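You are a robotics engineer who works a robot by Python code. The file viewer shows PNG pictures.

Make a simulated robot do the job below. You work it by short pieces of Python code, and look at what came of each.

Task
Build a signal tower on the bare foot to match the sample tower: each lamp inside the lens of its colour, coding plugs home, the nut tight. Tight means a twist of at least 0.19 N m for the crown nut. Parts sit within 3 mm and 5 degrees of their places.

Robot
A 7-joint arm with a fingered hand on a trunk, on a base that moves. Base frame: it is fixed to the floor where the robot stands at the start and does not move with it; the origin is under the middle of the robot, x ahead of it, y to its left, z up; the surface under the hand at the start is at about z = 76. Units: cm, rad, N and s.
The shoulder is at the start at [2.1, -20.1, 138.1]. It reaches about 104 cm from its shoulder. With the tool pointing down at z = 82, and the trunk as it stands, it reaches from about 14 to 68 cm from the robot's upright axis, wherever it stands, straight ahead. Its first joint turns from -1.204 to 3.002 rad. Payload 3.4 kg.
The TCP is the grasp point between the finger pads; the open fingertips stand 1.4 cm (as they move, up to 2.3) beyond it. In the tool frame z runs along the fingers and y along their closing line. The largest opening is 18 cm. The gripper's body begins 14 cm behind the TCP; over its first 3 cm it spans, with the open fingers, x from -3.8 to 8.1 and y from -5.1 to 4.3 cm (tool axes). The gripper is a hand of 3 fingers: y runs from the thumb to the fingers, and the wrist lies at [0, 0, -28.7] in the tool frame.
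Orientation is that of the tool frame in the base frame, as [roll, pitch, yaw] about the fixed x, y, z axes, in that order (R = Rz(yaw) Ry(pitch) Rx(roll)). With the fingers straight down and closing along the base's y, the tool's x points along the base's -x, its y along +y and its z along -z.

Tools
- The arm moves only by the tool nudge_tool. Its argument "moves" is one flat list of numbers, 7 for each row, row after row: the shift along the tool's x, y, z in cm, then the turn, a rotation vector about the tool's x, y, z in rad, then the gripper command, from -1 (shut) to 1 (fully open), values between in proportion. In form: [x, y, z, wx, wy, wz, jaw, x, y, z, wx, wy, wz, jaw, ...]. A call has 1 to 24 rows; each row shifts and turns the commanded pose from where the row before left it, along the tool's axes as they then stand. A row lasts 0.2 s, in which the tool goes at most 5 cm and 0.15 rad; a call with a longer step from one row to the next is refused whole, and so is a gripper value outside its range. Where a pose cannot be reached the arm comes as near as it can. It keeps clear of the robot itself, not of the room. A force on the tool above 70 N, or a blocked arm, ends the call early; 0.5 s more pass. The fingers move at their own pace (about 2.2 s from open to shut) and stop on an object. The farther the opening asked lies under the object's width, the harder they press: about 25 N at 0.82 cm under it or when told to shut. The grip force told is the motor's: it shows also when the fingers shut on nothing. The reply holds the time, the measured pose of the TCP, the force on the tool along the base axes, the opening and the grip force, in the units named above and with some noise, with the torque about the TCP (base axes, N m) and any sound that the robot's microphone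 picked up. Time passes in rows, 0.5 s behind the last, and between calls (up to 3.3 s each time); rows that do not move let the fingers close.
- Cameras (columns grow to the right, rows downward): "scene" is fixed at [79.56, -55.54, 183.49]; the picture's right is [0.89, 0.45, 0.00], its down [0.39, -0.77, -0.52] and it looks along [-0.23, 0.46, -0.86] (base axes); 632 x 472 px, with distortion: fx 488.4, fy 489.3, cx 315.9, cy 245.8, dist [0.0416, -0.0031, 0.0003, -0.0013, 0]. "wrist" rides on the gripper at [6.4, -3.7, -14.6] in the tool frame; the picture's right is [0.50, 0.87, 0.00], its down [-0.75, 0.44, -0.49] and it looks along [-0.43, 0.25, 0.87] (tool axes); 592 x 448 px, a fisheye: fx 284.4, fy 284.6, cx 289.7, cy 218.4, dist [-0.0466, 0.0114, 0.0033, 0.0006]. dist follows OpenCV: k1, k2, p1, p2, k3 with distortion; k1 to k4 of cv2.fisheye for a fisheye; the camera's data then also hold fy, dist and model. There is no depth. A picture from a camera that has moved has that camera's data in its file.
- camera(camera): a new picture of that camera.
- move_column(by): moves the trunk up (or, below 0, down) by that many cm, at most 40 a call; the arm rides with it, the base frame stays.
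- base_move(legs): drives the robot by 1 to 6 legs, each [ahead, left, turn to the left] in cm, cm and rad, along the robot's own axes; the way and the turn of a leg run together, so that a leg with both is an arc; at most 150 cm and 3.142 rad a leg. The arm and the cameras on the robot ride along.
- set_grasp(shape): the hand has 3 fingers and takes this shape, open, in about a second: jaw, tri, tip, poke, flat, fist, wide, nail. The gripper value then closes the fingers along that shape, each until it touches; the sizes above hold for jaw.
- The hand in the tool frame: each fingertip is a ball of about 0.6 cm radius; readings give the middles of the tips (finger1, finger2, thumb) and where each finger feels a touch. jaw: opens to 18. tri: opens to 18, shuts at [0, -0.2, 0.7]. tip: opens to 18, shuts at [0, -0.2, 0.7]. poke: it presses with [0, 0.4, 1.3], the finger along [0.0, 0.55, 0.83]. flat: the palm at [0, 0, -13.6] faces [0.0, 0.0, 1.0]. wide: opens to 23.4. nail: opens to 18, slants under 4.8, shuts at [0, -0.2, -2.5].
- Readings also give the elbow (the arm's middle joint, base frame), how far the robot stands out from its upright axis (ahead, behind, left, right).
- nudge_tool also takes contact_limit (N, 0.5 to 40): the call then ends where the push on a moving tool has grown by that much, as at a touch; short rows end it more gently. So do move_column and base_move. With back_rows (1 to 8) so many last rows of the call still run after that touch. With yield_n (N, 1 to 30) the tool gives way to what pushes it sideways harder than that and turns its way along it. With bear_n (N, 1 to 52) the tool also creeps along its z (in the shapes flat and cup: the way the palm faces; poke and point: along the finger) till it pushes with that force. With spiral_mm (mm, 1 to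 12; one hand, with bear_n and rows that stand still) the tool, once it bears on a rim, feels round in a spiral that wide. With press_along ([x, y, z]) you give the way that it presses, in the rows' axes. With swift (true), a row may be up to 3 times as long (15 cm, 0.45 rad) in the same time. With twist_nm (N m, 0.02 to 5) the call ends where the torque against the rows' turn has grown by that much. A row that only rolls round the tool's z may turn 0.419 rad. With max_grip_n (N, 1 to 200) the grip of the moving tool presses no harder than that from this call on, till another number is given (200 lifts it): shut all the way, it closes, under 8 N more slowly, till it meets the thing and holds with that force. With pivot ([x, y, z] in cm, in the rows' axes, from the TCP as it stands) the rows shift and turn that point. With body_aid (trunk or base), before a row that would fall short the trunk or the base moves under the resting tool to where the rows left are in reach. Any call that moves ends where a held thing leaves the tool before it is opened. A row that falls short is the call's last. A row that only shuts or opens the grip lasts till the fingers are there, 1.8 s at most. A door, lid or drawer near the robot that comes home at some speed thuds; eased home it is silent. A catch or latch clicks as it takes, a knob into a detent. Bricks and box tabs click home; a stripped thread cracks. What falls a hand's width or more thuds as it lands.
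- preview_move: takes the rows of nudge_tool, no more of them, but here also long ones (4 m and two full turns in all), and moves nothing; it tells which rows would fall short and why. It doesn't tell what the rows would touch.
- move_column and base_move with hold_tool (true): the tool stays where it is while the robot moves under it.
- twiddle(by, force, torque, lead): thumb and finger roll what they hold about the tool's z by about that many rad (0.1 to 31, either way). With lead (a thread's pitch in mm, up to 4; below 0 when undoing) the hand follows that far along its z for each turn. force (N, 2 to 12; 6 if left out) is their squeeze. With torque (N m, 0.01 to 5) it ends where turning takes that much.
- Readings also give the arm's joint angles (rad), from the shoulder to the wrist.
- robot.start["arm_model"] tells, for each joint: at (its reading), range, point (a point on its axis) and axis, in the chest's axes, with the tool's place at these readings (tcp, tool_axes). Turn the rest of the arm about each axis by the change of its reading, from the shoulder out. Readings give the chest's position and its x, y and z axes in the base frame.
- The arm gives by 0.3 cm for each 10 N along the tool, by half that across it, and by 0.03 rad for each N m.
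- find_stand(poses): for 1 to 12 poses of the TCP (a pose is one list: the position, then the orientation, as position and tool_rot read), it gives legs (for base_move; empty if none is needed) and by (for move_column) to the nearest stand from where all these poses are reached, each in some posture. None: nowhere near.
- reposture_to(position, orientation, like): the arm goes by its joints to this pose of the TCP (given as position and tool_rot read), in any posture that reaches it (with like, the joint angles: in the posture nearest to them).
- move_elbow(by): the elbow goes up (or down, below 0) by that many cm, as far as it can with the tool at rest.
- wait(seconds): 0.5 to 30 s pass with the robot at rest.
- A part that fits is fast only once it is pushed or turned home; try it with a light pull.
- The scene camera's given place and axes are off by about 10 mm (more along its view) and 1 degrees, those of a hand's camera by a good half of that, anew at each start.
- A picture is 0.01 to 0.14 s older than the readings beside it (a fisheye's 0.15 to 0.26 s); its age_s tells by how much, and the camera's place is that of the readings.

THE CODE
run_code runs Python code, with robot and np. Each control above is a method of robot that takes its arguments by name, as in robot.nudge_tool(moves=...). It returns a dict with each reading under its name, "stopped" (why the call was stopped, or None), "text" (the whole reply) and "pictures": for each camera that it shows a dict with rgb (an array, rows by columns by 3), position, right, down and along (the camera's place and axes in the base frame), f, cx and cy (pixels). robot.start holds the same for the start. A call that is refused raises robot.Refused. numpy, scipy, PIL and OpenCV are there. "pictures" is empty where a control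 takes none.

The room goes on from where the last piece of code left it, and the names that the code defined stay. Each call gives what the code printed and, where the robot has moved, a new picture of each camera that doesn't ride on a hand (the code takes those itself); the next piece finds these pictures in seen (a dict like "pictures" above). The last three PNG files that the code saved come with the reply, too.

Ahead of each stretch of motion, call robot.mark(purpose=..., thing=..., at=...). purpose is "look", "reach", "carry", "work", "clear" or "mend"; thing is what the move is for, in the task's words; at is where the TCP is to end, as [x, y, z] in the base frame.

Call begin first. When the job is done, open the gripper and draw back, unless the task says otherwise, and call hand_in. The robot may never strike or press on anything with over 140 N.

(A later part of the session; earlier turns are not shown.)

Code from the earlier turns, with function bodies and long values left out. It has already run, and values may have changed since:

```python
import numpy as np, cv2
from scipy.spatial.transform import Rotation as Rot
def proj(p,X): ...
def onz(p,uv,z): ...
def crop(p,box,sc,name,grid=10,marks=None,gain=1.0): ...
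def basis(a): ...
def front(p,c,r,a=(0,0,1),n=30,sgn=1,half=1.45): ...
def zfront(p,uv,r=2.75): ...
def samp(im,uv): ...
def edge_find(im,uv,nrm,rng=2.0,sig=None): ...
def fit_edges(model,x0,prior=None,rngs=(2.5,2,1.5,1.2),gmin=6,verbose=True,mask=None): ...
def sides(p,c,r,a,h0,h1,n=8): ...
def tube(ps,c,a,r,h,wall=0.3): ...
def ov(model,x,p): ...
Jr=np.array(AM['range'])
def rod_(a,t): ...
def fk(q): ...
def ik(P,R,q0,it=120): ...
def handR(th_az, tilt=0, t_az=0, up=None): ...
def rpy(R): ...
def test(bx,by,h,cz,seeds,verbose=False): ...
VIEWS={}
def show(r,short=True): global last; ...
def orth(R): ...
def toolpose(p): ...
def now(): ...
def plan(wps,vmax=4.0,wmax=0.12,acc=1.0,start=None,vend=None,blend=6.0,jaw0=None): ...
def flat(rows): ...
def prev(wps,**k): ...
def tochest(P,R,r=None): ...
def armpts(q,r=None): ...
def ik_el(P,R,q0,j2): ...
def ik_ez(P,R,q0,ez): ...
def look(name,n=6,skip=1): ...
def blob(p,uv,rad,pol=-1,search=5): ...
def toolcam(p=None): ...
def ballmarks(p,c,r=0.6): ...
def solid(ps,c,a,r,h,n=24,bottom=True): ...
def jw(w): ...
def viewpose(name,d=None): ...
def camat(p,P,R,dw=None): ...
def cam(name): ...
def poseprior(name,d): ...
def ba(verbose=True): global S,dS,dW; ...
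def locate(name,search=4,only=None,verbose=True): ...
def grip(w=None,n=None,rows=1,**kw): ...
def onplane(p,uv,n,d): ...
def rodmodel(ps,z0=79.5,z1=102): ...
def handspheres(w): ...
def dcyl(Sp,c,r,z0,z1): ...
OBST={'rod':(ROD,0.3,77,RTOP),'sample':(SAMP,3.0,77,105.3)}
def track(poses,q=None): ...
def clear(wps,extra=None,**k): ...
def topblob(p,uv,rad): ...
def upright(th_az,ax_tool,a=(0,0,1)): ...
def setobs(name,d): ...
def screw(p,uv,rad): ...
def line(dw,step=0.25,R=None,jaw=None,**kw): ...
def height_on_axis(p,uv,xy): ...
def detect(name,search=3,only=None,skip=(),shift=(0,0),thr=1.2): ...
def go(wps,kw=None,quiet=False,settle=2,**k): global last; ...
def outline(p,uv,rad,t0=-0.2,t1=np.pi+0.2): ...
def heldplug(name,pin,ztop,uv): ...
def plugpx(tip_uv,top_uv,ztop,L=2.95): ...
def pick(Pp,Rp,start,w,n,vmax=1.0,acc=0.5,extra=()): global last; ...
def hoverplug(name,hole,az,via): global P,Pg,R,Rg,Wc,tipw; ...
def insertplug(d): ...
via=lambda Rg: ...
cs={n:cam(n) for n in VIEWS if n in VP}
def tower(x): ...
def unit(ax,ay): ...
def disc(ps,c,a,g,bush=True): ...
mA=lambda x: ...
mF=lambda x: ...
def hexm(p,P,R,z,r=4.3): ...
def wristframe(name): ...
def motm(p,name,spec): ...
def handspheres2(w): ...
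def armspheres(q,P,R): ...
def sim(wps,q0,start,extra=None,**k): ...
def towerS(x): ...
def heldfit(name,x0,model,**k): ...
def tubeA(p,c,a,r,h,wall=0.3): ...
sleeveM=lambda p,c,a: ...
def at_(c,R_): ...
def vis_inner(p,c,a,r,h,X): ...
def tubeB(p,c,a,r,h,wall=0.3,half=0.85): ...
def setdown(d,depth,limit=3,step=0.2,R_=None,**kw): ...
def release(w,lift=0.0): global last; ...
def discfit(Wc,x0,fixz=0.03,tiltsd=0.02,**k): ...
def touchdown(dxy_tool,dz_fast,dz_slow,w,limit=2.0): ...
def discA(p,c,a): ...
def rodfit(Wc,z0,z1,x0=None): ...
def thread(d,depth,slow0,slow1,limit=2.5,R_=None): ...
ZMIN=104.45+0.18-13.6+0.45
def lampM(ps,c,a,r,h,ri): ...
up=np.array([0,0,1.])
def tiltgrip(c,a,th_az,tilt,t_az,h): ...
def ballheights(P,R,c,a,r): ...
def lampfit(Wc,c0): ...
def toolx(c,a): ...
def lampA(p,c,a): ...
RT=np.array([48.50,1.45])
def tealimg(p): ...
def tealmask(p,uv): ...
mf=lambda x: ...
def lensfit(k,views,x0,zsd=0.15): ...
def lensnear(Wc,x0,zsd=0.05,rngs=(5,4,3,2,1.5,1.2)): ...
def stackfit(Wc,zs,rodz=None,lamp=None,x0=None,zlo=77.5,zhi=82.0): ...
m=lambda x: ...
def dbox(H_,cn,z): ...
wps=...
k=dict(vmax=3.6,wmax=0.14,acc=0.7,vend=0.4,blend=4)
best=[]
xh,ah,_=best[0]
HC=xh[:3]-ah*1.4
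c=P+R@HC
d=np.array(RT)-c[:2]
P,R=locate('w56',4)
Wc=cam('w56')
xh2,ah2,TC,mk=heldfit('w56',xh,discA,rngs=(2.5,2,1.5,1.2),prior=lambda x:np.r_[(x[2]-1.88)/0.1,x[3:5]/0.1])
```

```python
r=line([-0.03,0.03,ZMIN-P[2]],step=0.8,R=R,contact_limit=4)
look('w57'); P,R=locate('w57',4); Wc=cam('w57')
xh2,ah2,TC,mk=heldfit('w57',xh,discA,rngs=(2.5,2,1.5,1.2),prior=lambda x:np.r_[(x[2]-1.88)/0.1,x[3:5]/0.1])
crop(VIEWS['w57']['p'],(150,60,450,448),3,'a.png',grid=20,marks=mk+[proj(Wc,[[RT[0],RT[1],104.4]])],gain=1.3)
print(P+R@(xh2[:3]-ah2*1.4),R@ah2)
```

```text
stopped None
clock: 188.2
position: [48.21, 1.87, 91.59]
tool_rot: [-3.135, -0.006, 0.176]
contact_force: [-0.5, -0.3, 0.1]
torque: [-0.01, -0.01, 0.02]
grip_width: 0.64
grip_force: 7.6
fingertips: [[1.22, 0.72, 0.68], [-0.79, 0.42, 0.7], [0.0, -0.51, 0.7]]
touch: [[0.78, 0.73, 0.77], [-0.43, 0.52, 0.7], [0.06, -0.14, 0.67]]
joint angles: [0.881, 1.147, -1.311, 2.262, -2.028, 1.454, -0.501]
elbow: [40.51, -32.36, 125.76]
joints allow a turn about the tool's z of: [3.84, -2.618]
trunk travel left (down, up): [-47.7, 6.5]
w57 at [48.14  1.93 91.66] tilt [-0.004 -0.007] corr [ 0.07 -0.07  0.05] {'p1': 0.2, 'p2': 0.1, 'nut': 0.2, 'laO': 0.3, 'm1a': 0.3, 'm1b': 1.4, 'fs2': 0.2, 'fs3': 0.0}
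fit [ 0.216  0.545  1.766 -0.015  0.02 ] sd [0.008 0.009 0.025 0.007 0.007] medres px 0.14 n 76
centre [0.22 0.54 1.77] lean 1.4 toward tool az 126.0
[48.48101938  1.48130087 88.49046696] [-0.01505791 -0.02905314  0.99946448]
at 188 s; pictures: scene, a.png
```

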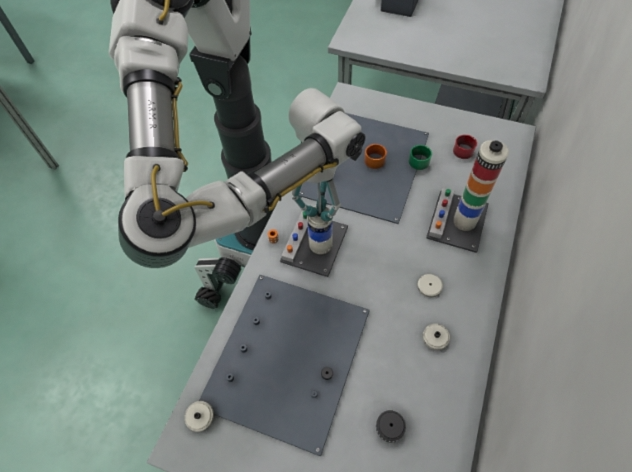

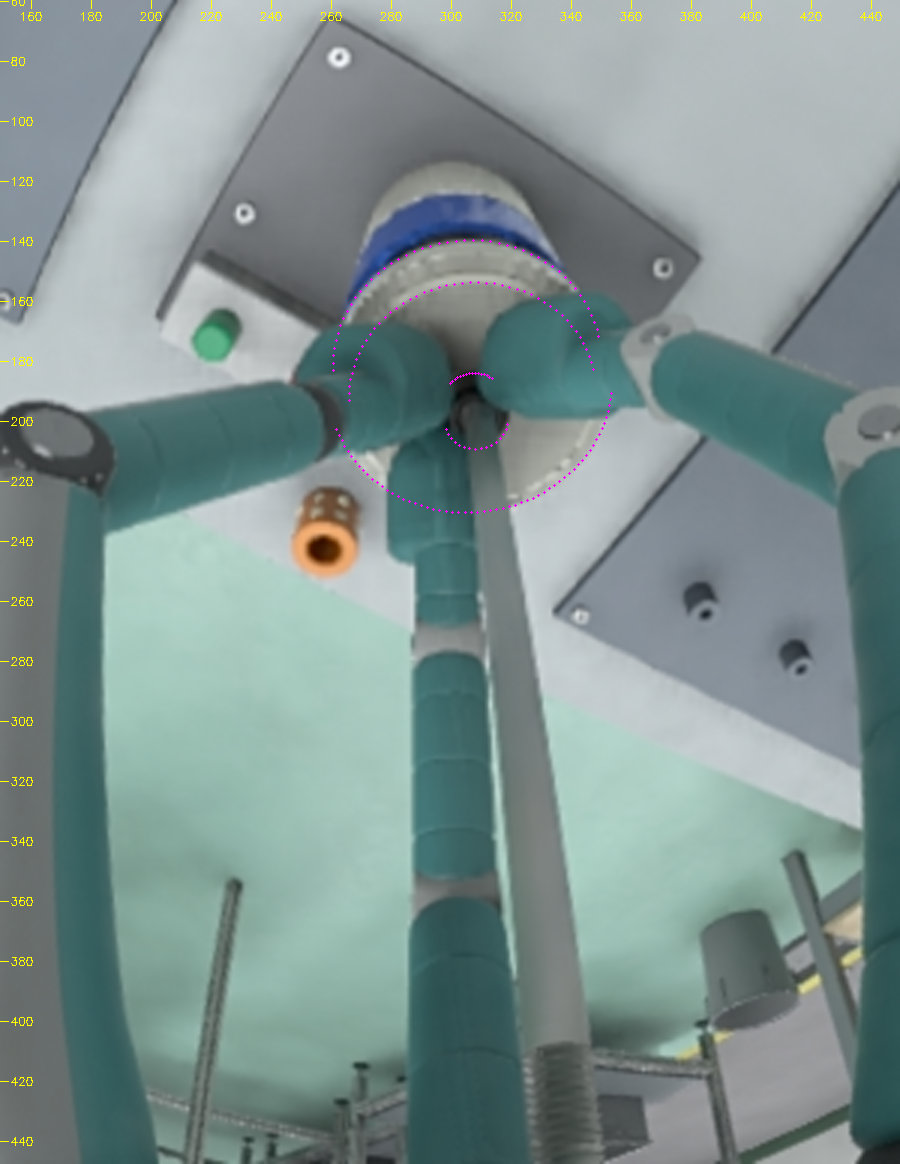

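```python
robot.mark(purpose='clear',thing='second disc',at=[float(P[0]-1.5),float(P[1]+9),float(P[2]+1)])
r=release(4.5)
look('w58',skip=2); P,R=locate('w58',4); Wc=cam('w58')
m=lambda x:discA(Wc,[RT[0]+x[0],RT[1]+x[1],x[2]],unit(*x[3:5]))
xs=fit_edges(m,[0,0,87.3,0,0],rngs=(3,2,1.5,1.2),mask=tealmask,prior=lambda x:np.r_[x[:2]/0.06,x[3:5]/0.05])
crop(VIEWS['w58']['p'],(220,80,390,240),6,'a.png',grid=20,marks=ov(m,xs,Wc),gain=1.2)
print(list(cs)[:80] if isinstance(cs,dict) else type(cs))
```

```text
released 4.57 [-0.3, -0.6, 1.0] [48.09, 2.05, 91.45] None None
w58 at [48.2   2.   91.51] tilt [-0.005 -0.007] corr [-0.01 -0.02  0.04] {'p1': 0.1, 'p2': 0.1, 'nut': 0.1, 'laO': 0.2, 'm1a': 0.7, 'm1b': 0.8, 'm2a': 1.0, 'fs2': 0.3, 'fs3': 0.1}
fit [ 0.003 -0.015 87.404 -0.009 -0.013] sd [0.007 0.007 0.023 0.005 0.005] medres px 0.18 n 131
['w0', 'w1', 'w2', 'w3', 'w4', 'w5', 'w6', 'w7', 'w8', 'w9', 'w10', 'w11', 'w12', 'w13', 'w14', 'w15', 'w16', 'w17', 'w18', 'w19', 'w20', 'w21', 'w22', 'w23', 'w24', 'w25', 'w26', 'w27', 'w34', 'w28', 'w31', 'w36', 'w40']
at 190 s; pictures: scene, a.png
```

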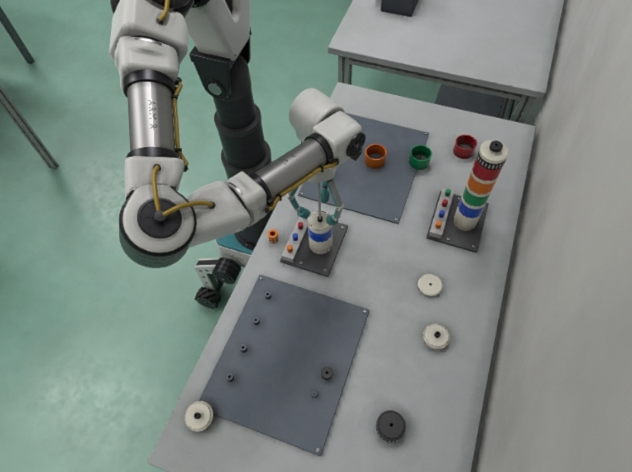

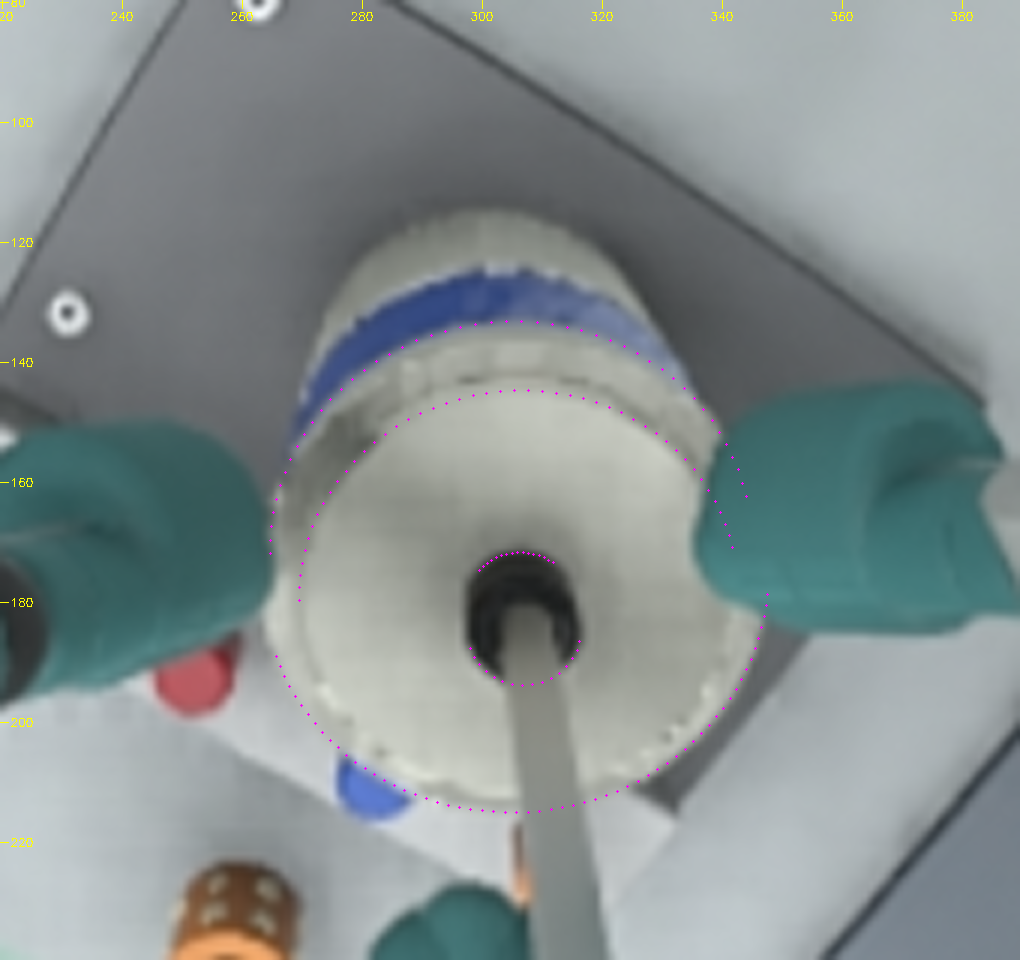

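```python
OBST['stack']=(OBST['stack'][0],2.95,77,87.8); OBST['lamp']=(OBST['lamp'][0],0.65,77,88.8)
Sc=cam('S'); print(onz(Sc,(328,169.8),79.1))
cG=np.array([40.0,22.3,76.4])
for nm in ('w46','w47','w48','w49','w55','w56','w57','w58'):
    if nm in VIEWS:
        uv=proj(cam(nm),[cG+[0,0,2.7]])[0]; print(nm,uv.round(0))
m=lambda x:lampM([Sc],[x[0],x[1],76.4],up,1.3,2.7,0.69)
xg=fit_edges(m,cG[:2],rngs=(2,1.5,1.2)); crop(Sc,(313,158,345,190),20,'a.png',marks=ov(m,xg,Sc))
cG=np.array([*xg,76.4])
for th in (100,110):
    Pg,Rg=tiltgrip(cG,up,th,20.3,th-108,1.75); print(ballheights(Pg,Rg,cG,up,1.33))
    Ph=Pg-Rg[:,2]*4.5
    wps=[(P+np.array([-1.6,9,0.6]),None,None),(np.array([43.5,19,90]),Rg,jw(4.4)),(Ph,Rg,jw(4.4))]
    q,ps=sim(wps,last['joint angles'],(P,R),vmax=3.2,wmax=0.14,acc=0.7,blend=4)
    sim([(Pg,Rg,None)],q,ps)
```

```text
[[40.30836729 22.48410093 79.1       ]]
w46 [86. 62.]
w47 [488. 299.]
w48 [503. 321.]
w49 [207.  25.]
w55 [162.  87.]
w56 [150.  90.]
w57 [103. 101.]
w58 [102. 102.]
fit [40.391 22.37 ] sd [0.027 0.029] medres px 0.16 n 56
[(2.05, 1.07), (1.99, 2.22), (1.79, 1.95)]
13 rows {'hand-rod': (0.5, 0), 'hand-stack': (2.3, 0), 'hand-lamp': (2.0, 0), 'hand-table': (4.6, 12), 'arm-rod': (1.6, 12)} q [ 0.79  0.55 -1.38  1.78 -1.91  1.51 -0.43] margin [1.9 1.  1.2 0.3 0.8 0.4 2.5] elbow [ 48. -14. 113.] err 0.0
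4 rows {'hand-table': (0.4, 3), 'arm-rod': (-1.3, 3)} q [ 0.74  0.53 -1.41  1.72 -1.97  1.45 -0.46] margin [1.9 0.9 1.2 0.7 0.9 0.5 2.5] elbow [ 46. -14. 112.] err 0.0
[(2.05, 1.07), (1.99, 2.22), (1.79, 1.95)]
13 rows {'hand-rod': (0.5, 0), 'hand-stack': (2.3, 0), 'hand-lamp': (2.0, 0), 'hand-table': (4.6, 12), 'arm-rod': (1.9, 12)} q [ 0.83  0.5  -1.41  1.74 -1.9   1.56 -0.57] margin [2.  0.9 1.2 0.3 0.8 0.4 2.4] elbow [ 49. -13. 114.] err 0.0
4 rows {'hand-table': (0.4, 3), 'arm-rod': (-1.1, 3)} q [ 0.77  0.49 -1.45  1.69 -1.96  1.49 -0.6 ] margin [1.9 0.9 1.1 0.8 0.9 0.5 2.4] elbow [ 47. -12. 112.] err 0.0
at 190 s; pictures: a.png
```

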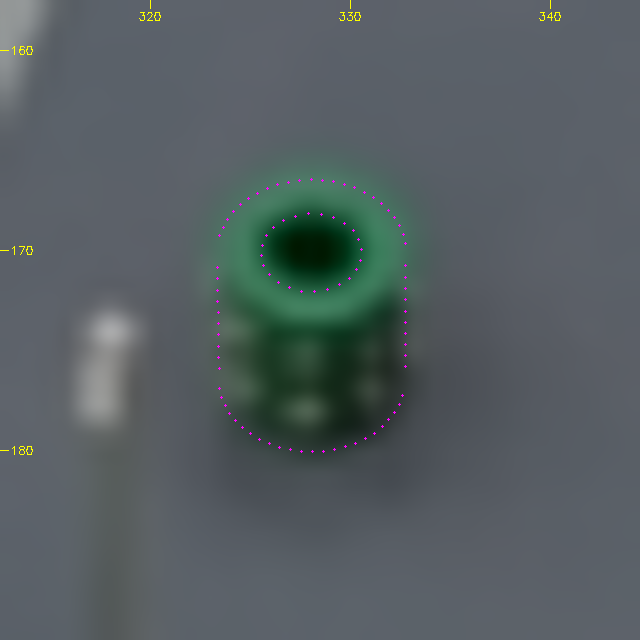

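```python
for th in (20,40,60,80,130,150,170,190,210):
    Pg,Rg=tiltgrip(cG,up,th,20.3,th-108,1.75)
    Ph=Pg-Rg[:,2]*4.5
    Rm=handR((100+th)/2,8,th-108)
    wps=[(P+np.array([-1.6,9,0.6]),None,None),(np.array([44,17,91]),Rm,jw(4.4)),(Ph,Rg,jw(4.4)),(Pg,Rg,None)]
    print(th,end=' '); q,ps=sim(wps,last['joint angles'],(P,R),vmax=3.2,wmax=0.14,acc=0.7,blend=4)
```

```text
20 19 rows {'hand-rod': (0.5, 0), 'hand-stack': (2.3, 0), 'hand-lamp': (2.0, 0), 'hand-table': (0.4, 18), 'arm-rod': (-1.4, 18)} q [ 0.39  0.76 -1.17  2.08 -2.39  1.17  0.93] margin [1.5 1.2 1.2 0.3 0.5 0.4 2. ] elbow [ 36. -23. 110.] err 0.0
40 17 rows {'hand-rod': (0.5, 0), 'hand-stack': (2.3, 0), 'hand-lamp': (2.0, 0), 'hand-table': (0.4, 16), 'arm-rod': (-3.6, 16)} q [ 0.48  0.74 -1.22  1.99 -2.21  1.19  0.53] margin [1.6 1.1 1.2 0.3 0.7 0.4 2.5] elbow [ 39. -22. 111.] err 0.0
60 15 rows {'hand-rod': (0.5, 0), 'hand-stack': (2.3, 0), 'hand-lamp': (2.0, 0), 'hand-table': (0.4, 14), 'arm-rod': (-2.9, 14)} q [ 0.57  0.69 -1.28  1.89 -2.08  1.26  0.17] margin [1.7 1.1 1.2 0.3 0.8 0.4 2.5] elbow [ 41. -20. 111.] err 0.0
80 14 rows {'hand-rod': (0.5, 0), 'hand-stack': (2.3, 0), 'hand-lamp': (2.0, 0), 'hand-table': (0.4, 13), 'arm-rod': (-1.6, 13)} q [ 0.65  0.61 -1.34  1.8  -2.01  1.36 -0.16] margin [1.8 1.  1.2 0.3 0.8 0.4 2.5] elbow [ 44. -17. 111.] err 0.0
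130 14 rows {'hand-rod': (0.5, 0), 'hand-stack': (2.3, 0), 'hand-lamp': (2.0, 0), 'hand-table': (0.4, 13), 'arm-rod': (-0.1, 13)} q [ 0.82  0.4  -1.52  1.65 -1.98  1.57 -0.86] margin [2.  0.8 1.  0.3 0.8 0.3 2.1] elbow [ 49.  -9. 112.] err 0.0
150 16 rows {'hand-rod': (0.5, 0), 'hand-stack': (2.3, 0), 'hand-lamp': (2.0, 0), 'hand-table': (0.4, 15), 'arm-rod': (0.9, 15)} q [ 0.88  0.32 -1.6   1.63 -2.    1.63 -1.11] margin [2.  0.7 1.  0.3 0.8 0.3 1.9] elbow [ 50.  -6. 113.] err 0.0
170 18 rows {'hand-rod': (0.5, 0), 'hand-stack': (2.3, 0), 'hand-lamp': (2.0, 0), 'hand-table': (0.4, 17), 'arm-rod': (2.0, 17)} q [ 0.93  0.25 -1.69  1.63 -2.04  1.67 -1.34] margin [2.  0.6 0.9 0.3 0.8 0.3 1.7] elbow [ 51.  -3. 114.] err 0.0
190 20 rows {'hand-rod': (0.5, 0), 'hand-stack': (2.3, 0), 'hand-lamp': (2.0, 0), 'hand-table': (0.4, 19), 'arm-rod': (2.5, 19)} q [ 0.97  0.19 -1.78  1.67 -2.09  1.68 -1.56] margin [1.9 0.6 0.8 0.3 0.8 0.3 1.4] elbow [ 52.  -0. 115.] err 0.0
210 23 rows {'hand-rod': (0.5, 0), 'hand-stack': (2.3, 0), 'hand-lamp': (2.0, 0), 'hand-table': (0.4, 22), 'arm-rod': (3.7, 22)} q [ 1.02  0.14 -1.88  1.73 -2.15  1.68 -1.77] margin [1.9 0.5 0.7 0.3 0.7 0.3 1.2] elbow [ 53.   1. 116.] err 0.0
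at 190 s; pictures: none, as the robot has not moved
```

```python
def swing(q,dz,P_=None,R_=None):
    "null-space move of the elbow by dz (as far as it goes)"
    q=np.array(q,float); P_,R_,pts=armpts(q); z0=pts[3][2]
    for i in range(400):
        p,Rq,pt,axs=fk(q); J=np.r_[np.cross(axs,p-pt).T/30,axs.T]; n=np.linalg.svd(J)[2][-1]
        g=(armpts(q+1e-3*n)[2][3][2]-armpts(q)[2][3][2])/1e-3
        e=z0+dz-armpts(q)[2][3][2]
        if abs(e)<0.1 or abs(g)<1: break
        qn=track([(P_,R_)],q+n*np.sign(g*e)*0.01)[0]
        if np.minimum(qn-Jr[:,0],Jr[:,1]-qn).min()<0.06: break
        q=qn
    return q
q0=np.array(last['joint angles'])
for dz in (0,4,8,12,16):
    q1=swing(q0,dz); print('dz',dz,q1.round(2),armpts(q1)[2][3].round(0))
    for th in (100,130):
        Pg,Rg=tiltgrip(cG,up,th,20.3,th-108,1.75); Ph=Pg-Rg[:,2]*4.5; Rm=handR((100+th)/2,8,th-108)
        wps=[(P+np.array([-1.6,9,0.6]),None,None),(np.array([44,17,91]),Rm,jw(4.4)),(Ph,Rg,jw(4.4)),(Pg,Rg,None)]
        print('  ',th,end=' '); q,ps=sim(wps,q1,(P,R),vmax=3.2,wmax=0.14,acc=0.7,blend=4)
```

```text
dz 0 [ 0.88  1.14 -1.31  2.26 -2.03  1.46 -0.5 ] [ 40. -32. 126.]
   100 14 rows {'hand-rod': (0.5, 0), 'hand-stack': (2.3, 0), 'hand-lamp': (2.0, 0), 'hand-table': (0.4, 13), 'arm-rod': (-1.5, 13)} q [ 0.73  0.53 -1.4   1.73 -1.97  1.45 -0.46] margin [1.9 0.9 1.2 0.3 0.8 0.4 2.5] elbow [ 46. -14. 111.] err 0.0
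   130 14 rows {'hand-rod': (0.5, 0), 'hand-stack': (2.3, 0), 'hand-lamp': (2.0, 0), 'hand-table': (0.4, 13), 'arm-rod': (-0.1, 13)} q [ 0.82  0.4  -1.52  1.65 -1.98  1.57 -0.86] margin [2.  0.8 1.  0.3 0.8 0.3 2.1] elbow [ 49.  -9. 112.] err 0.0
dz 4 [ 1.18  1.14 -1.66  2.26 -1.99  1.34 -0.44] [ 42. -32. 130.]
   100 14 rows {'hand-rod': (0.5, 0), 'hand-stack': (2.3, 0), 'hand-lamp': (2.0, 0), 'hand-table': (0.4, 13), 'arm-rod': (2.1, 13)} q [ 0.94  0.53 -1.67  1.72 -1.83  1.27 -0.39] margin [1.8 0.9 0.9 0.3 0.9 0.6 2.6] elbow [ 50. -13. 116.] err 0.0
   130 14 rows {'hand-rod': (0.5, 0), 'hand-stack': (2.3, 0), 'hand-lamp': (2.0, 0), 'hand-table': (0.4, 13), 'arm-rod': (4.0, 13)} q [ 1.01  0.38 -1.76  1.64 -1.82  1.4  -0.8 ] margin [1.8 0.8 0.8 0.3 0.9 0.5 2.2] elbow [ 53.  -8. 117.] err 0.0
dz 8 [ 1.47  1.1  -1.98  2.25 -1.95  1.22 -0.37] [ 45. -31. 134.]
   100 14 rows {'hand-rod': (0.5, 0), 'hand-stack': (2.3, 0), 'hand-lamp': (2.0, 0), 'hand-table': (0.4, 13), 'arm-rod': (5.5, 13)} q [ 1.12  0.48 -1.92  1.71 -1.7   1.1  -0.36] margin [1.5 0.9 0.6 0.3 0.9 0.7 2.6] elbow [ 54. -11. 121.] err 0.0
   130 14 rows {'hand-rod': (0.5, 0), 'hand-stack': (2.3, 0), 'hand-lamp': (2.0, 0), 'hand-table': (0.4, 13)} q [ 1.17  0.33 -1.98  1.63 -1.68  1.23 -0.77] margin [1.5 0.7 0.6 0.3 0.9 0.7 2.2] elbow [ 55.  -5. 121.] err 0.0
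dz 12 [ 1.69  1.02 -2.25  2.25 -1.91  1.09 -0.31] [ 47. -29. 138.]
   100 14 rows {'hand-rod': (0.5, 0), 'hand-stack': (2.3, 0), 'hand-lamp': (2.0, 0), 'hand-table': (0.4, 13)} q [ 1.25  0.43 -2.09  1.71 -1.6   0.96 -0.34] margin [1.3 0.8 0.3 0.3 1.  0.9 2.7] elbow [ 56.  -9. 124.] err 0.0
   130 14 rows {'hand-rod': (0.5, 0), 'hand-stack': (2.3, 0), 'hand-lamp': (2.0, 0), 'hand-table': (0.4, 13)} q [ 1.28  0.27 -2.14  1.63 -1.57  1.1  -0.76] margin [1.3 0.7 0.3 0.3 1.  0.9 2.2] elbow [ 57.  -3. 125.] err 0.0
dz 16 [ 1.86  0.91 -2.46  2.25 -1.88  0.95 -0.25] [ 49. -26. 142.]
   100 14 rows {'hand-rod': (0.5, 0), 'hand-stack': (2.3, 0), 'hand-lamp': (2.0, 0), 'hand-table': (0.4, 13)} q [ 1.34  0.37 -2.23  1.71 -1.51  0.85 -0.35] margin [1.1 0.8 0.1 0.3 1.  1.  2.6] elbow [ 57.  -7. 127.] err 0.0
   130 14 rows {'hand-rod': (0.5, 0), 'hand-stack': (2.3, 0), 'hand-lamp': (2.0, 0), 'hand-table': (0.4, 13)} q [ 1.37  0.21 -2.26  1.63 -1.47  0.99 -0.77] margin [1.1 0.6 0.1 0.3 1.  1.  2.2] elbow [ 58.  -1. 127.] err 0.0
at 190 s; pictures: none, as the robot has not moved
```

```python
th=104
Pg,Rg=tiltgrip(cG,up,th,20.3,th-108,1.75); Ph=Pg-Rg[:,2]*8.0; Rm=handR(102,8,th-108)
wps=[(P+np.array([-1.6,9,0.6]),None,None),(np.array([44.5,18,91]),Rm,jw(4.4)),(Ph,Rg,jw(4.4))]
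k=dict(vmax=3.2,wmax=0.14,acc=0.7,blend=4)
q,ps=sim(wps,last['joint angles'],(P,R),**k)
rows,poses=plan(wps,start=(P,R),**k); cl=[]
for (Pp,Rp),row in zip(poses,rows):
    H_=handspheres2((row[6]+1)*9); H_[:,:3]=Pp+H_[:,:3]@Rp.T; cl.append(round(float(dcyl(H_,*OBST['rod']).min()),1))
print(cl)
q1=swing(q,8); print(q1.round(2),armpts(q1)[2][3].round(0)); sim([(Pg,Rg,None)],q1,ps)
assert min(cl)>0.4
robot.mark(purpose='reach',thing='green lamp',at=[float(v) for v in Pg])
r=go(wps,start=(P,R),**k)
r=robot.move_elbow(by=8); show(r)
look('w59'); P,R=locate('w59',4); Wc=cam('w59')
cG,mk=lampfit(Wc,cG)
crop(VIEWS['w59']['p'],(190,70,410,290),4,'a.png',grid=20,marks=mk,gain=1.2)
Pg,Rg=tiltgrip(cG,up,th,20.3,th-108,1.75); print(R.T@(Pg-P)); sim([(Pg,Rg,None)],last['joint angles'],(P,R))
```

```text
12 rows {'hand-rod': (0.5, 0), 'hand-stack': (2.3, 0), 'hand-lamp': (2.0, 0), 'arm-rod': (3.8, 11)} q [ 0.84  0.54 -1.35  1.8  -1.86  1.59 -0.48] margin [2.  0.9 1.2 0.3 0.8 0.4 2.5] elbow [ 49. -14. 114.] err 0.0
[0.5, 0.6, 0.7, 2.6, 5.3, 8.0, 10.6, 12.5, 13.8, 14.8, 15.5, 16.0]
[ 1.15  0.53 -1.75  1.79 -1.66  1.3  -0.42] [ 54. -13. 123.]
5 rows {'hand-table': (0.4, 4), 'arm-rod': (4.0, 4)} q [ 1.04  0.49 -1.81  1.7  -1.76  1.2  -0.43] margin [1.8 0.9 0.8 0.7 1.1 0.7 2.6] elbow [ 53. -12. 119.] err 0.0
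14 rows; stopped None
clock: 192.5
position: [43.42, 22.23, 86.48]
tool_rot: [-3.03, 0.339, 0.265]
contact_force: [-1.0, 0.9, -0.4]
mean force: [-0.17, 0.01, 0.19]
torque: [-0.01, 0.0, -0.03]
grip_width: 4.38
grip_force: 0.1
fingertips: [[2.38, 1.47, 0.82], [-2.41, 1.39, 0.72], [-0.09, -2.81, 0.73]]
joint angles: [0.831, 0.524, -1.358, 1.792, -1.88, 1.59, -0.468]
elbow: [48.76, -13.54, 114.79]
joints allow a turn about the tool's z of: [3.665, -2.443]
trunk travel left (down, up): [-48.5, 5.7]
clock: 193.8
position: [43.4, 22.23, 86.48]
tool_rot: [-3.031, 0.336, 0.265]
contact_force: [0.5, 0.2, -0.3]
torque: [0.0, -0.02, 0.0]
grip_width: 4.38
grip_force: 0.0
fingertips: [[2.38, 1.47, 0.82], [-2.41, 1.39, 0.72], [-0.09, -2.81, 0.73]]
joint angles: [1.147, 0.517, -1.759, 1.785, -1.674, 1.3, -0.403]
elbow: [54.03, -12.41, 122.76]
trunk travel left (down, up): [-48.5, 5.7]
Traceback (most recent call last):
  File "code127", line 15, in <module>
    look('w59'); P,R=locate('w59',4); Wc=cam('w59')
                     ~~~~~~^^^^^^^^^
  File "code23", line 13, in locate
    o=least_squares(lambda d:np.r_[(er(d)/sg[:,None]).ravel(),poseprior(name,d)],VP[name],loss='cauchy',f_scale=1.5,x_scale=[1,1,1,.02,.02,.02]); VP[name]=o.x
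  File "code23", line 13, in <lambda>
    o=least_squares(lambda d:np.r_[(er(d)/sg[:,None]).ravel(),poseprior(name,d)],VP[name],loss='cauchy',f_scale=1.5,x_scale=[1,1,1,.02,.02,.02]); VP[name]=o.x
                                                              ~~~~~~~~~^^^^^^^^
  File "code22", line 13, in poseprior
    return np.r_[d[:3]/0.09,d[3:]/0.0015,(P-r['position'])/0.09,Rot.from_matrix(R@Rm(r['tool_rot']).T).as_rotvec()/0.002]
                                                                                  ~~^^^^^^^^^^^^^^^
TypeError: 'numpy.ndarray' object is not callable
at 194 s; pictures: scene
```

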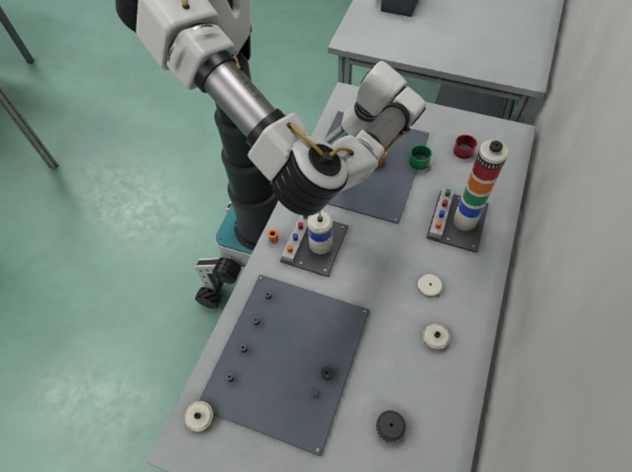

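```python
def Rm(r): return Rot.from_euler('xyz',r).as_matrix()
P,R=locate('w59',4); Wc=cam('w59')
cG,mk=lampfit(Wc,cG)
crop(VIEWS['w59']['p'],(190,70,410,290),4,'a.png',grid=20,marks=mk,gain=1.2)
Pg,Rg=tiltgrip(cG,up,th,20.3,th-108,1.75); print(R.T@(Pg-P)); sim([(Pg,Rg,None)],last['joint angles'],(P,R));
crop(VIEWS['w59']['p'],(0,0,592,448),2,'b.png',grid=50,gain=1.2);
```

```text
w59 at [43.36 22.29 86.38] tilt [ 0.345 -0.02 ] corr [ 0.19 -0.03  0.05] {'laO': 0.2, 'm2a': 0.4}
fit [40.444 22.353] sd [0.006 0.007] medres px 0.19 n 81
[0.06944623 0.03566291 7.86965058]
5 rows {'hand-table': (0.4, 4), 'arm-rod': (4.2, 4)} q [ 1.03  0.49 -1.82  1.69 -1.77  1.19 -0.44] margin [1.8 0.9 0.8 0.7 1.1 0.7 2.6] elbow [ 53. -11. 119.] err 0.0
at 194 s; pictures: a.png, b.png
```

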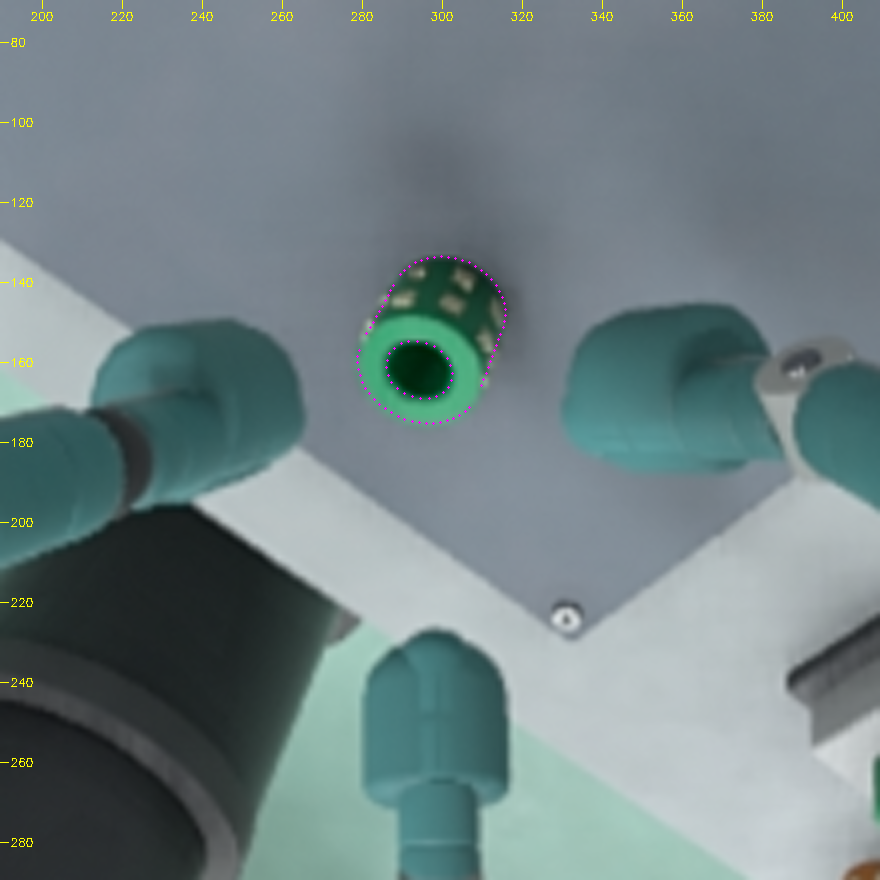

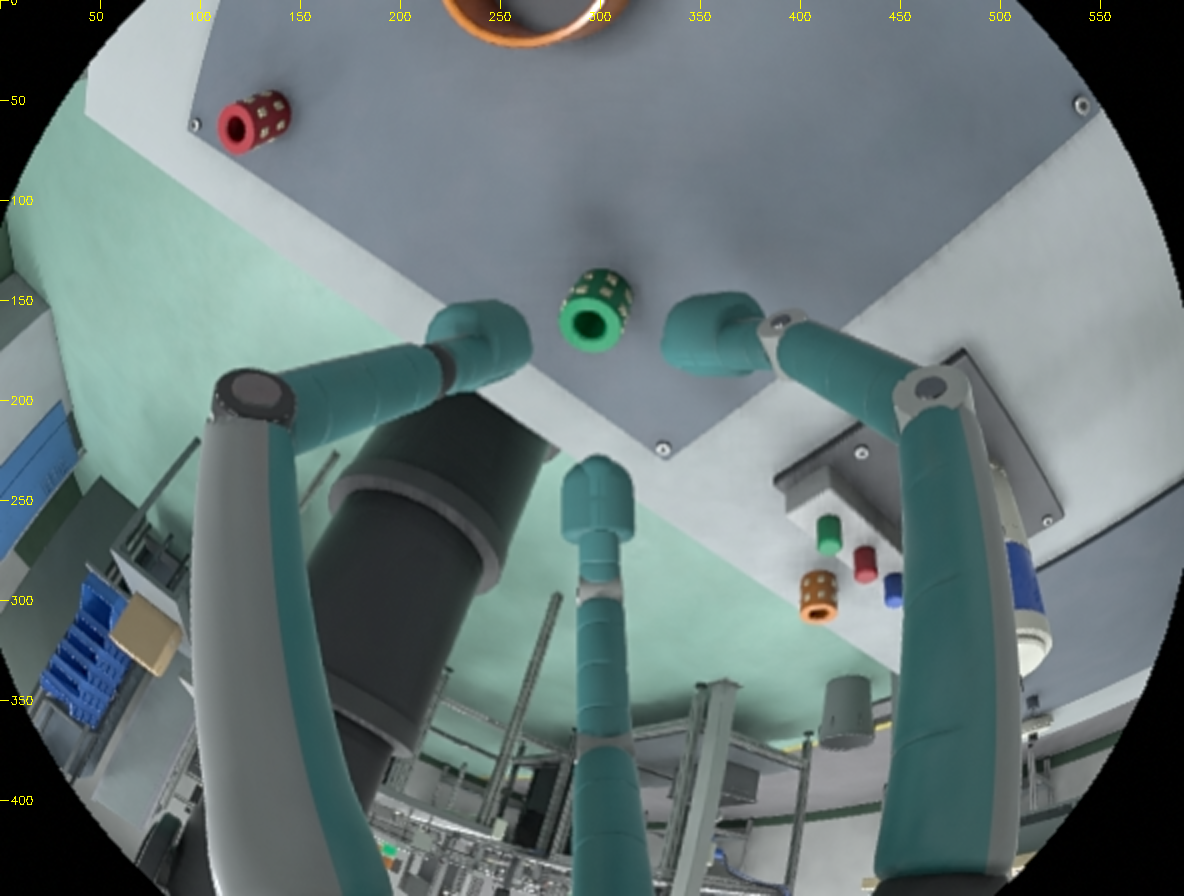

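```python
Pg,Rg=tiltgrip(cG,up,th,20.3,th-108,1.9); print(ballheights(Pg,Rg,cG,up,1.33))
r=pick(Pg,Rg,(P,R),4.2,7,vmax=1.5,acc=0.5)
look('w60'); P,R=locate('w60',4)
xh,ah,TC,mk=heldfit('w60',toolx(cG,up),lampA,rngs=(4,3,2,1.5,1.2))
crop(VIEWS['w60']['p'],(235,125,365,255),7,'a.png',grid=20,marks=mk,gain=1.3)
print(P+R@xh[:3],R@ah)
```

```text
[(2.05, 1.22), (1.99, 2.37), (1.79, 2.1)]
None
clock: 197.1
position: [40.6, 22.4, 79.23]
tool_rot: [-3.03, 0.338, 0.258]
contact_force: [-0.6, -0.8, 0.2]
mean force: [0.05, 0.04, -0.11]
torque: [-0.02, -0.03, 0.0]
grip_width: 2.56
grip_force: 6.6
fingertips: [[1.49, 0.75, 0.65], [-1.44, 0.93, 0.73], [0.02, -1.83, 0.6]]
touch: [[1.24, 0.57, 0.84], [-1.1, 0.75, 0.58], [0.04, -1.35, 0.55]]
joint angles: [1.033, 0.478, -1.81, 1.695, -1.768, 1.206, -0.417]
elbow: [52.71, -11.22, 118.75]
joints allow a turn about the tool's z of: [3.491, -2.443]
trunk travel left (down, up): [-48.5, 5.7]
w60 at [40.61 22.45 79.24] tilt [ 0.348 -0.024] corr [ 0.09 -0.02 -0.03] {'fs2': 0.2}
fit [ 0.403  0.169  2.978 -0.331 -0.088] sd [0.031 0.02  0.064 0.007 0.01 ] medres px 0.19 n 49
centre [0.4  0.17 2.98] lean 18.9 toward tool az -165.0
[39.9765921  22.45179832 76.29539564] [ 0.02605177 -0.01636815  0.9995259 ]
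at 197 s; pictures: scene, a.png
```

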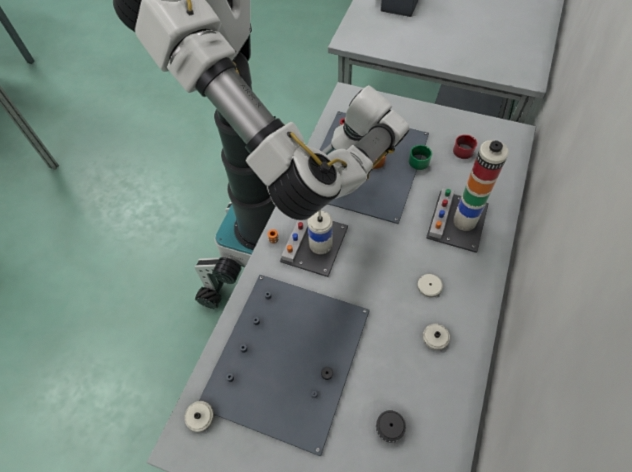

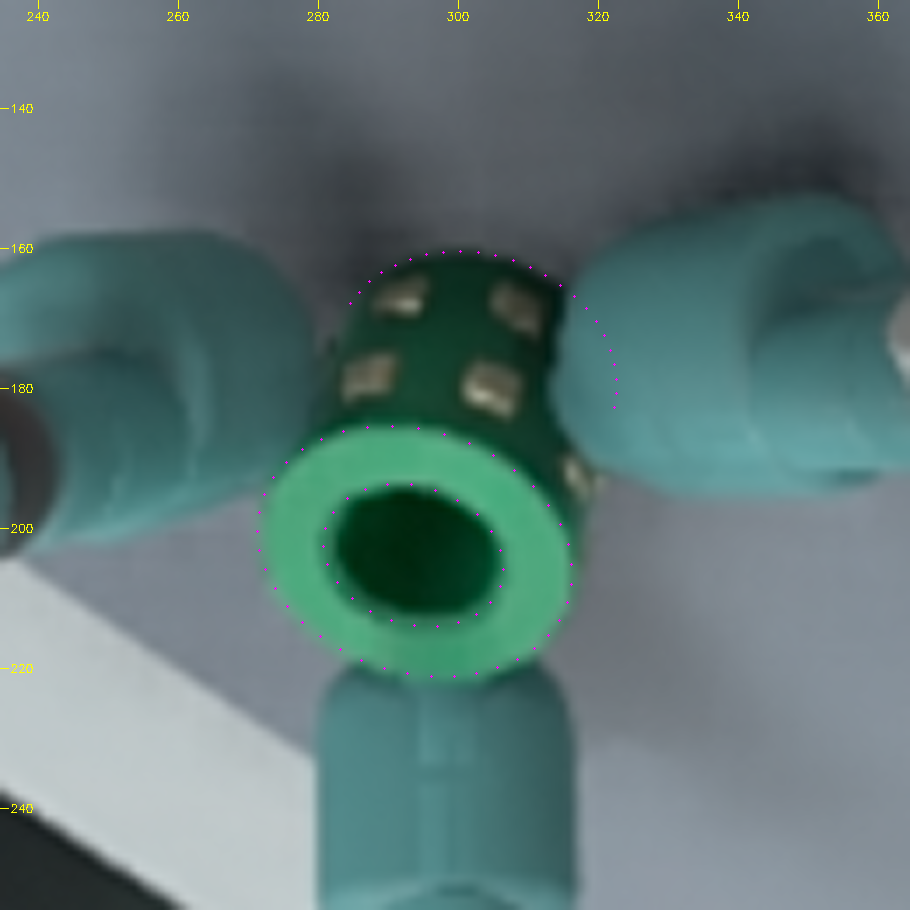

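```python
HC=xh[:3].copy(); HA=ah.copy(); Ru=upright(106,HA)
wps=[(P+np.array([0,0,6]),None,None),(at_([43,15,102],Ru),Ru,None),(at_([47,5.5,107],Ru),Ru,None),(at_([RT[0],RT[1],106.6],Ru),Ru,None),(at_([RT[0],RT[1],105.6],Ru),Ru,None)]
kk=dict(vmax=4.0,wmax=0.14,acc=0.9,vend=0.4,blend=4)
q,ps=sim(wps,last['joint angles'],(P,R),jaw0=jw(2.6),**kk)
sim([(at_([RT[0],RT[1],87.7],Ru),Ru,None)],q,ps,jaw0=jw(2.6),vmax=1.5)
prev(wps,start=(P,R),**kk)
robot.mark(purpose='carry',thing='green lamp',at=[float(v) for v in at_([RT[0],RT[1],87.75],Ru)])
r=go(wps,start=(P,R),**kk)
look('w61'); P,R=locate('w61',4); Wc=cam('w61')
xh,ah,TC,mk=heldfit('w61',xh,lampA,rngs=(3,2,1.5,1.2))
crop(VIEWS['w61']['p'],(235,55,385,255),5,'a.png',grid=20,marks=mk+[proj(Wc,[[RT[0],RT[1],z] for z in (104.4,100,95,88.7)])],gain=1.3)
print(P+R@xh[:3],R@ah)
```

```text
16 rows {'hand-rod': (2.6, 15), 'hand-table': (1.8, 0), 'arm-rod': (4.8, 0)} q [ 1.48  1.14 -1.57  2.07 -1.36  1.68 -0.77] margin [1.5 0.9 0.8 0.4 1.1 0.3 2.2] elbow [ 44. -31. 136.] err 0.0
13 rows {'hand-rod': (0.7, 2), 'hand-stack': (0.6, 12), 'hand-lamp': (1.0, 12)} q [ 1.21  1.06 -1.72  1.91 -1.62  1.38 -0.86] margin [1.5 1.4 0.8 0.4 1.2 0.3 2.1] elbow [ 45. -29. 130.] err 0.0
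16 rows: every row is in reach
fingertips at the last pose, as now bent (base frame): [[50.5, 1.0, 107.2], [47.8, 0.1, 108.2], [48.5, 3.1, 108.0]]
18 rows; stopped None
clock: 200.8
position: [49.12, 1.28, 108.54]
tool_rot: [-3.052, 0.317, 0.296]
contact_force: [0.5, 0.9, -2.3]
mean force: [-0.47, 0.03, -0.6]
torque: [-0.02, -0.02, 0.03]
grip_width: 2.55
grip_force: 7.3
fingertips: [[1.49, 0.75, 0.65], [-1.44, 0.93, 0.73], [0.02, -1.83, 0.6]]
touch: [[1.13, 0.63, 0.82], [-1.12, 0.74, 0.67], [0.05, -1.39, 0.61]]
joint angles: [1.457, 1.119, -1.543, 2.073, -1.365, 1.688, -0.744]
elbow: [44.78, -30.55, 135.74]
joints allow a turn about the tool's z of: [3.84, -2.269]
trunk travel left (down, up): [-48.5, 5.7]
w61 at [ 49.13   1.34 108.54] tilt [0.324 0.007] corr [ 0.06 -0.02  0.17] {'nut': 0.2, 'laO': 0.2, 'm1b': 0.7, 'm2a': 1.2, 'fs1': 0.2, 'fs2': 0.2, 'fs3': 0.4}
fit [ 0.36   0.191  2.951 -0.299 -0.082] sd [0.021 0.014 0.051 0.006 0.006] medres px 0.17 n 56
centre [0.36 0.19 2.95] lean 17.2 toward tool az -165.0
[ 48.55339609   1.23162404 105.6204627 ] [0.02898172 0.0028933  0.99957511]
at 201 s; pictures: scene, a.png
```

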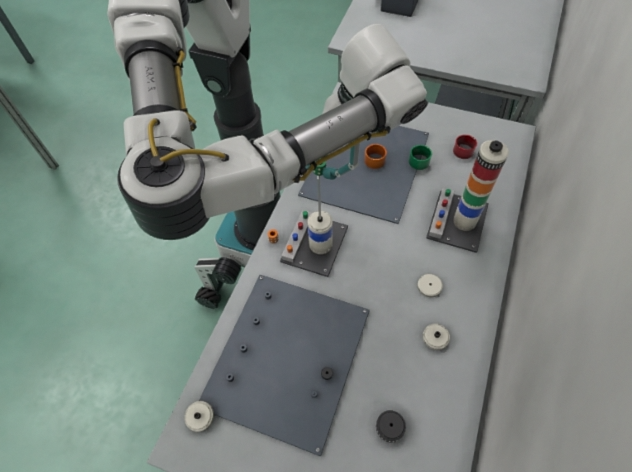

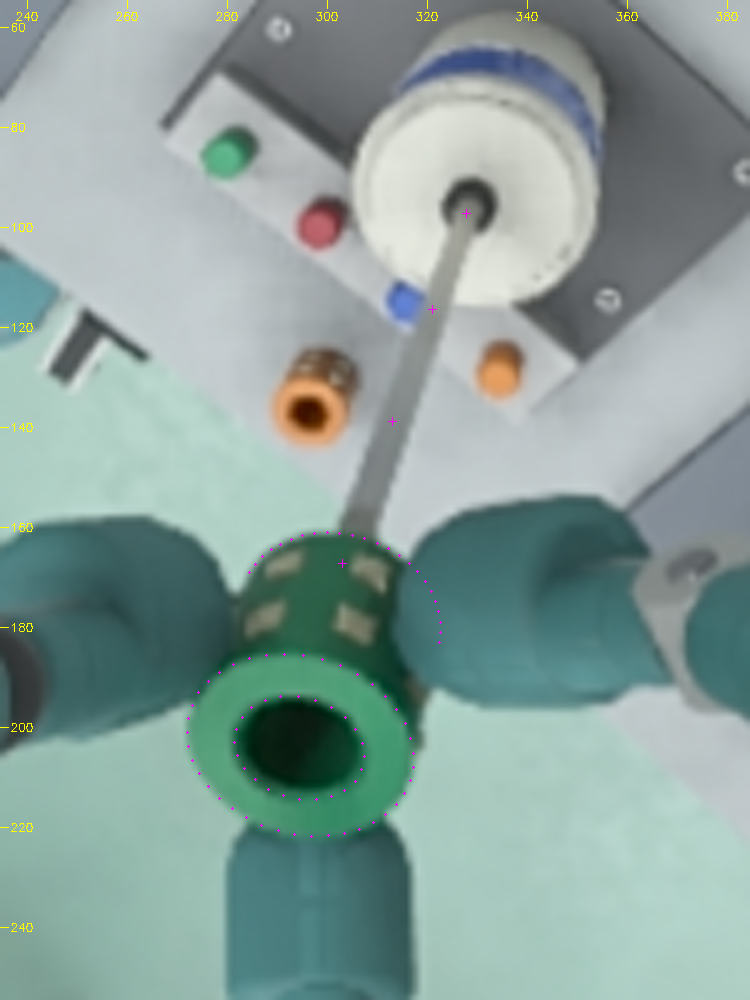

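```python
HC=xh[:3].copy(); HA=ah.copy(); Ru=upright(106,HA)
wps=[(at_([RT[0],RT[1],104.6],Ru),Ru,None),(at_([RT[0],RT[1],89.5],Ru),Ru,None)]
kk=dict(vmax=1.6,acc=0.35,vend=0.4,blend=0.5)
q,ps=sim(wps+[(at_([RT[0],RT[1],87.7],Ru),Ru,None)],last['joint angles'],(P,R),jaw0=jw(2.6),**kk)
r=go(wps,start=(P,R),**kk)
look('w62'); P,R=locate('w62',4); Wc=cam('w62')
xh,ah,TC,mk=heldfit('w62',xh,lampA,rngs=(3,2,1.5,1.2))
m_=lambda x:discA(Wc,[x[0],x[1],87.4],up)[:3]
xs=fit_edges(m_,RT,rngs=(3,2,1.5,1.2),mask=tealmask)
crop(VIEWS['w62']['p'],(235,95,385,255),6,'a.png',grid=20,marks=mk+ov(m_,xs,Wc),gain=1.3)
print(P+R@xh[:3],R@ah)
```

```text
16 rows {'hand-rod': (0.7, 15), 'hand-stack': (0.7, 15), 'hand-lamp': (0.9, 15)} q [ 1.19  1.06 -1.69  1.93 -1.65  1.37 -0.83] margin [1.5 1.4 0.9 0.4 1.2 0.3 2.2] elbow [ 45. -30. 130.] err 0.0
17 rows; stopped None
clock: 204.3
position: [49.08, 1.51, 92.36]
tool_rot: [-3.056, 0.291, 0.296]
contact_force: [0.0, 0.2, -0.3]
mean force: [-0.33, -0.38, -0.46]
torque: [-0.01, 0.0, 0.03]
grip_width: 2.47
grip_force: 6.7
fingertips: [[1.49, 0.75, 0.65], [-1.44, 0.83, 0.76], [0.02, -1.83, 0.6]]
touch: [[1.11, 0.51, 0.83], [-1.22, 0.65, 0.6], [-0.03, -1.39, 0.55]]
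joint angles: [1.236, 1.063, -1.698, 1.965, -1.63, 1.401, -0.812]
elbow: [44.95, -29.68, 130.5]
joints allow a turn about the tool's z of: [3.84, -2.094]
trunk travel left (down, up): [-48.5, 5.7]
w62 at [49.1   1.55 92.43] tilt [0.298 0.004] corr [ 0.07 -0.02  0.09] {'p1': 0.2, 'p2': 0.1, 'nut': 0.1, 'laO': 0.2, 'm1a': 0.5, 'm1b': 0.9, 'm2a': 1.2, 'fs2': 0.2, 'fs3': 0.1}
fit [ 0.413  0.139  2.816 -0.303 -0.079] sd [0.027 0.014 0.06  0.006 0.007] medres px 0.16 n 58
centre [0.41 0.14 2.82] lean 17.4 toward tool az -165.0
fit [48.542  1.463] sd [0.007 0.008] medres px 0.21 n 62
[48.67575311  1.51748428 89.61362672] [-0.00007874 -0.00521482  0.99998577]
at 204 s; pictures: scene, a.png
```

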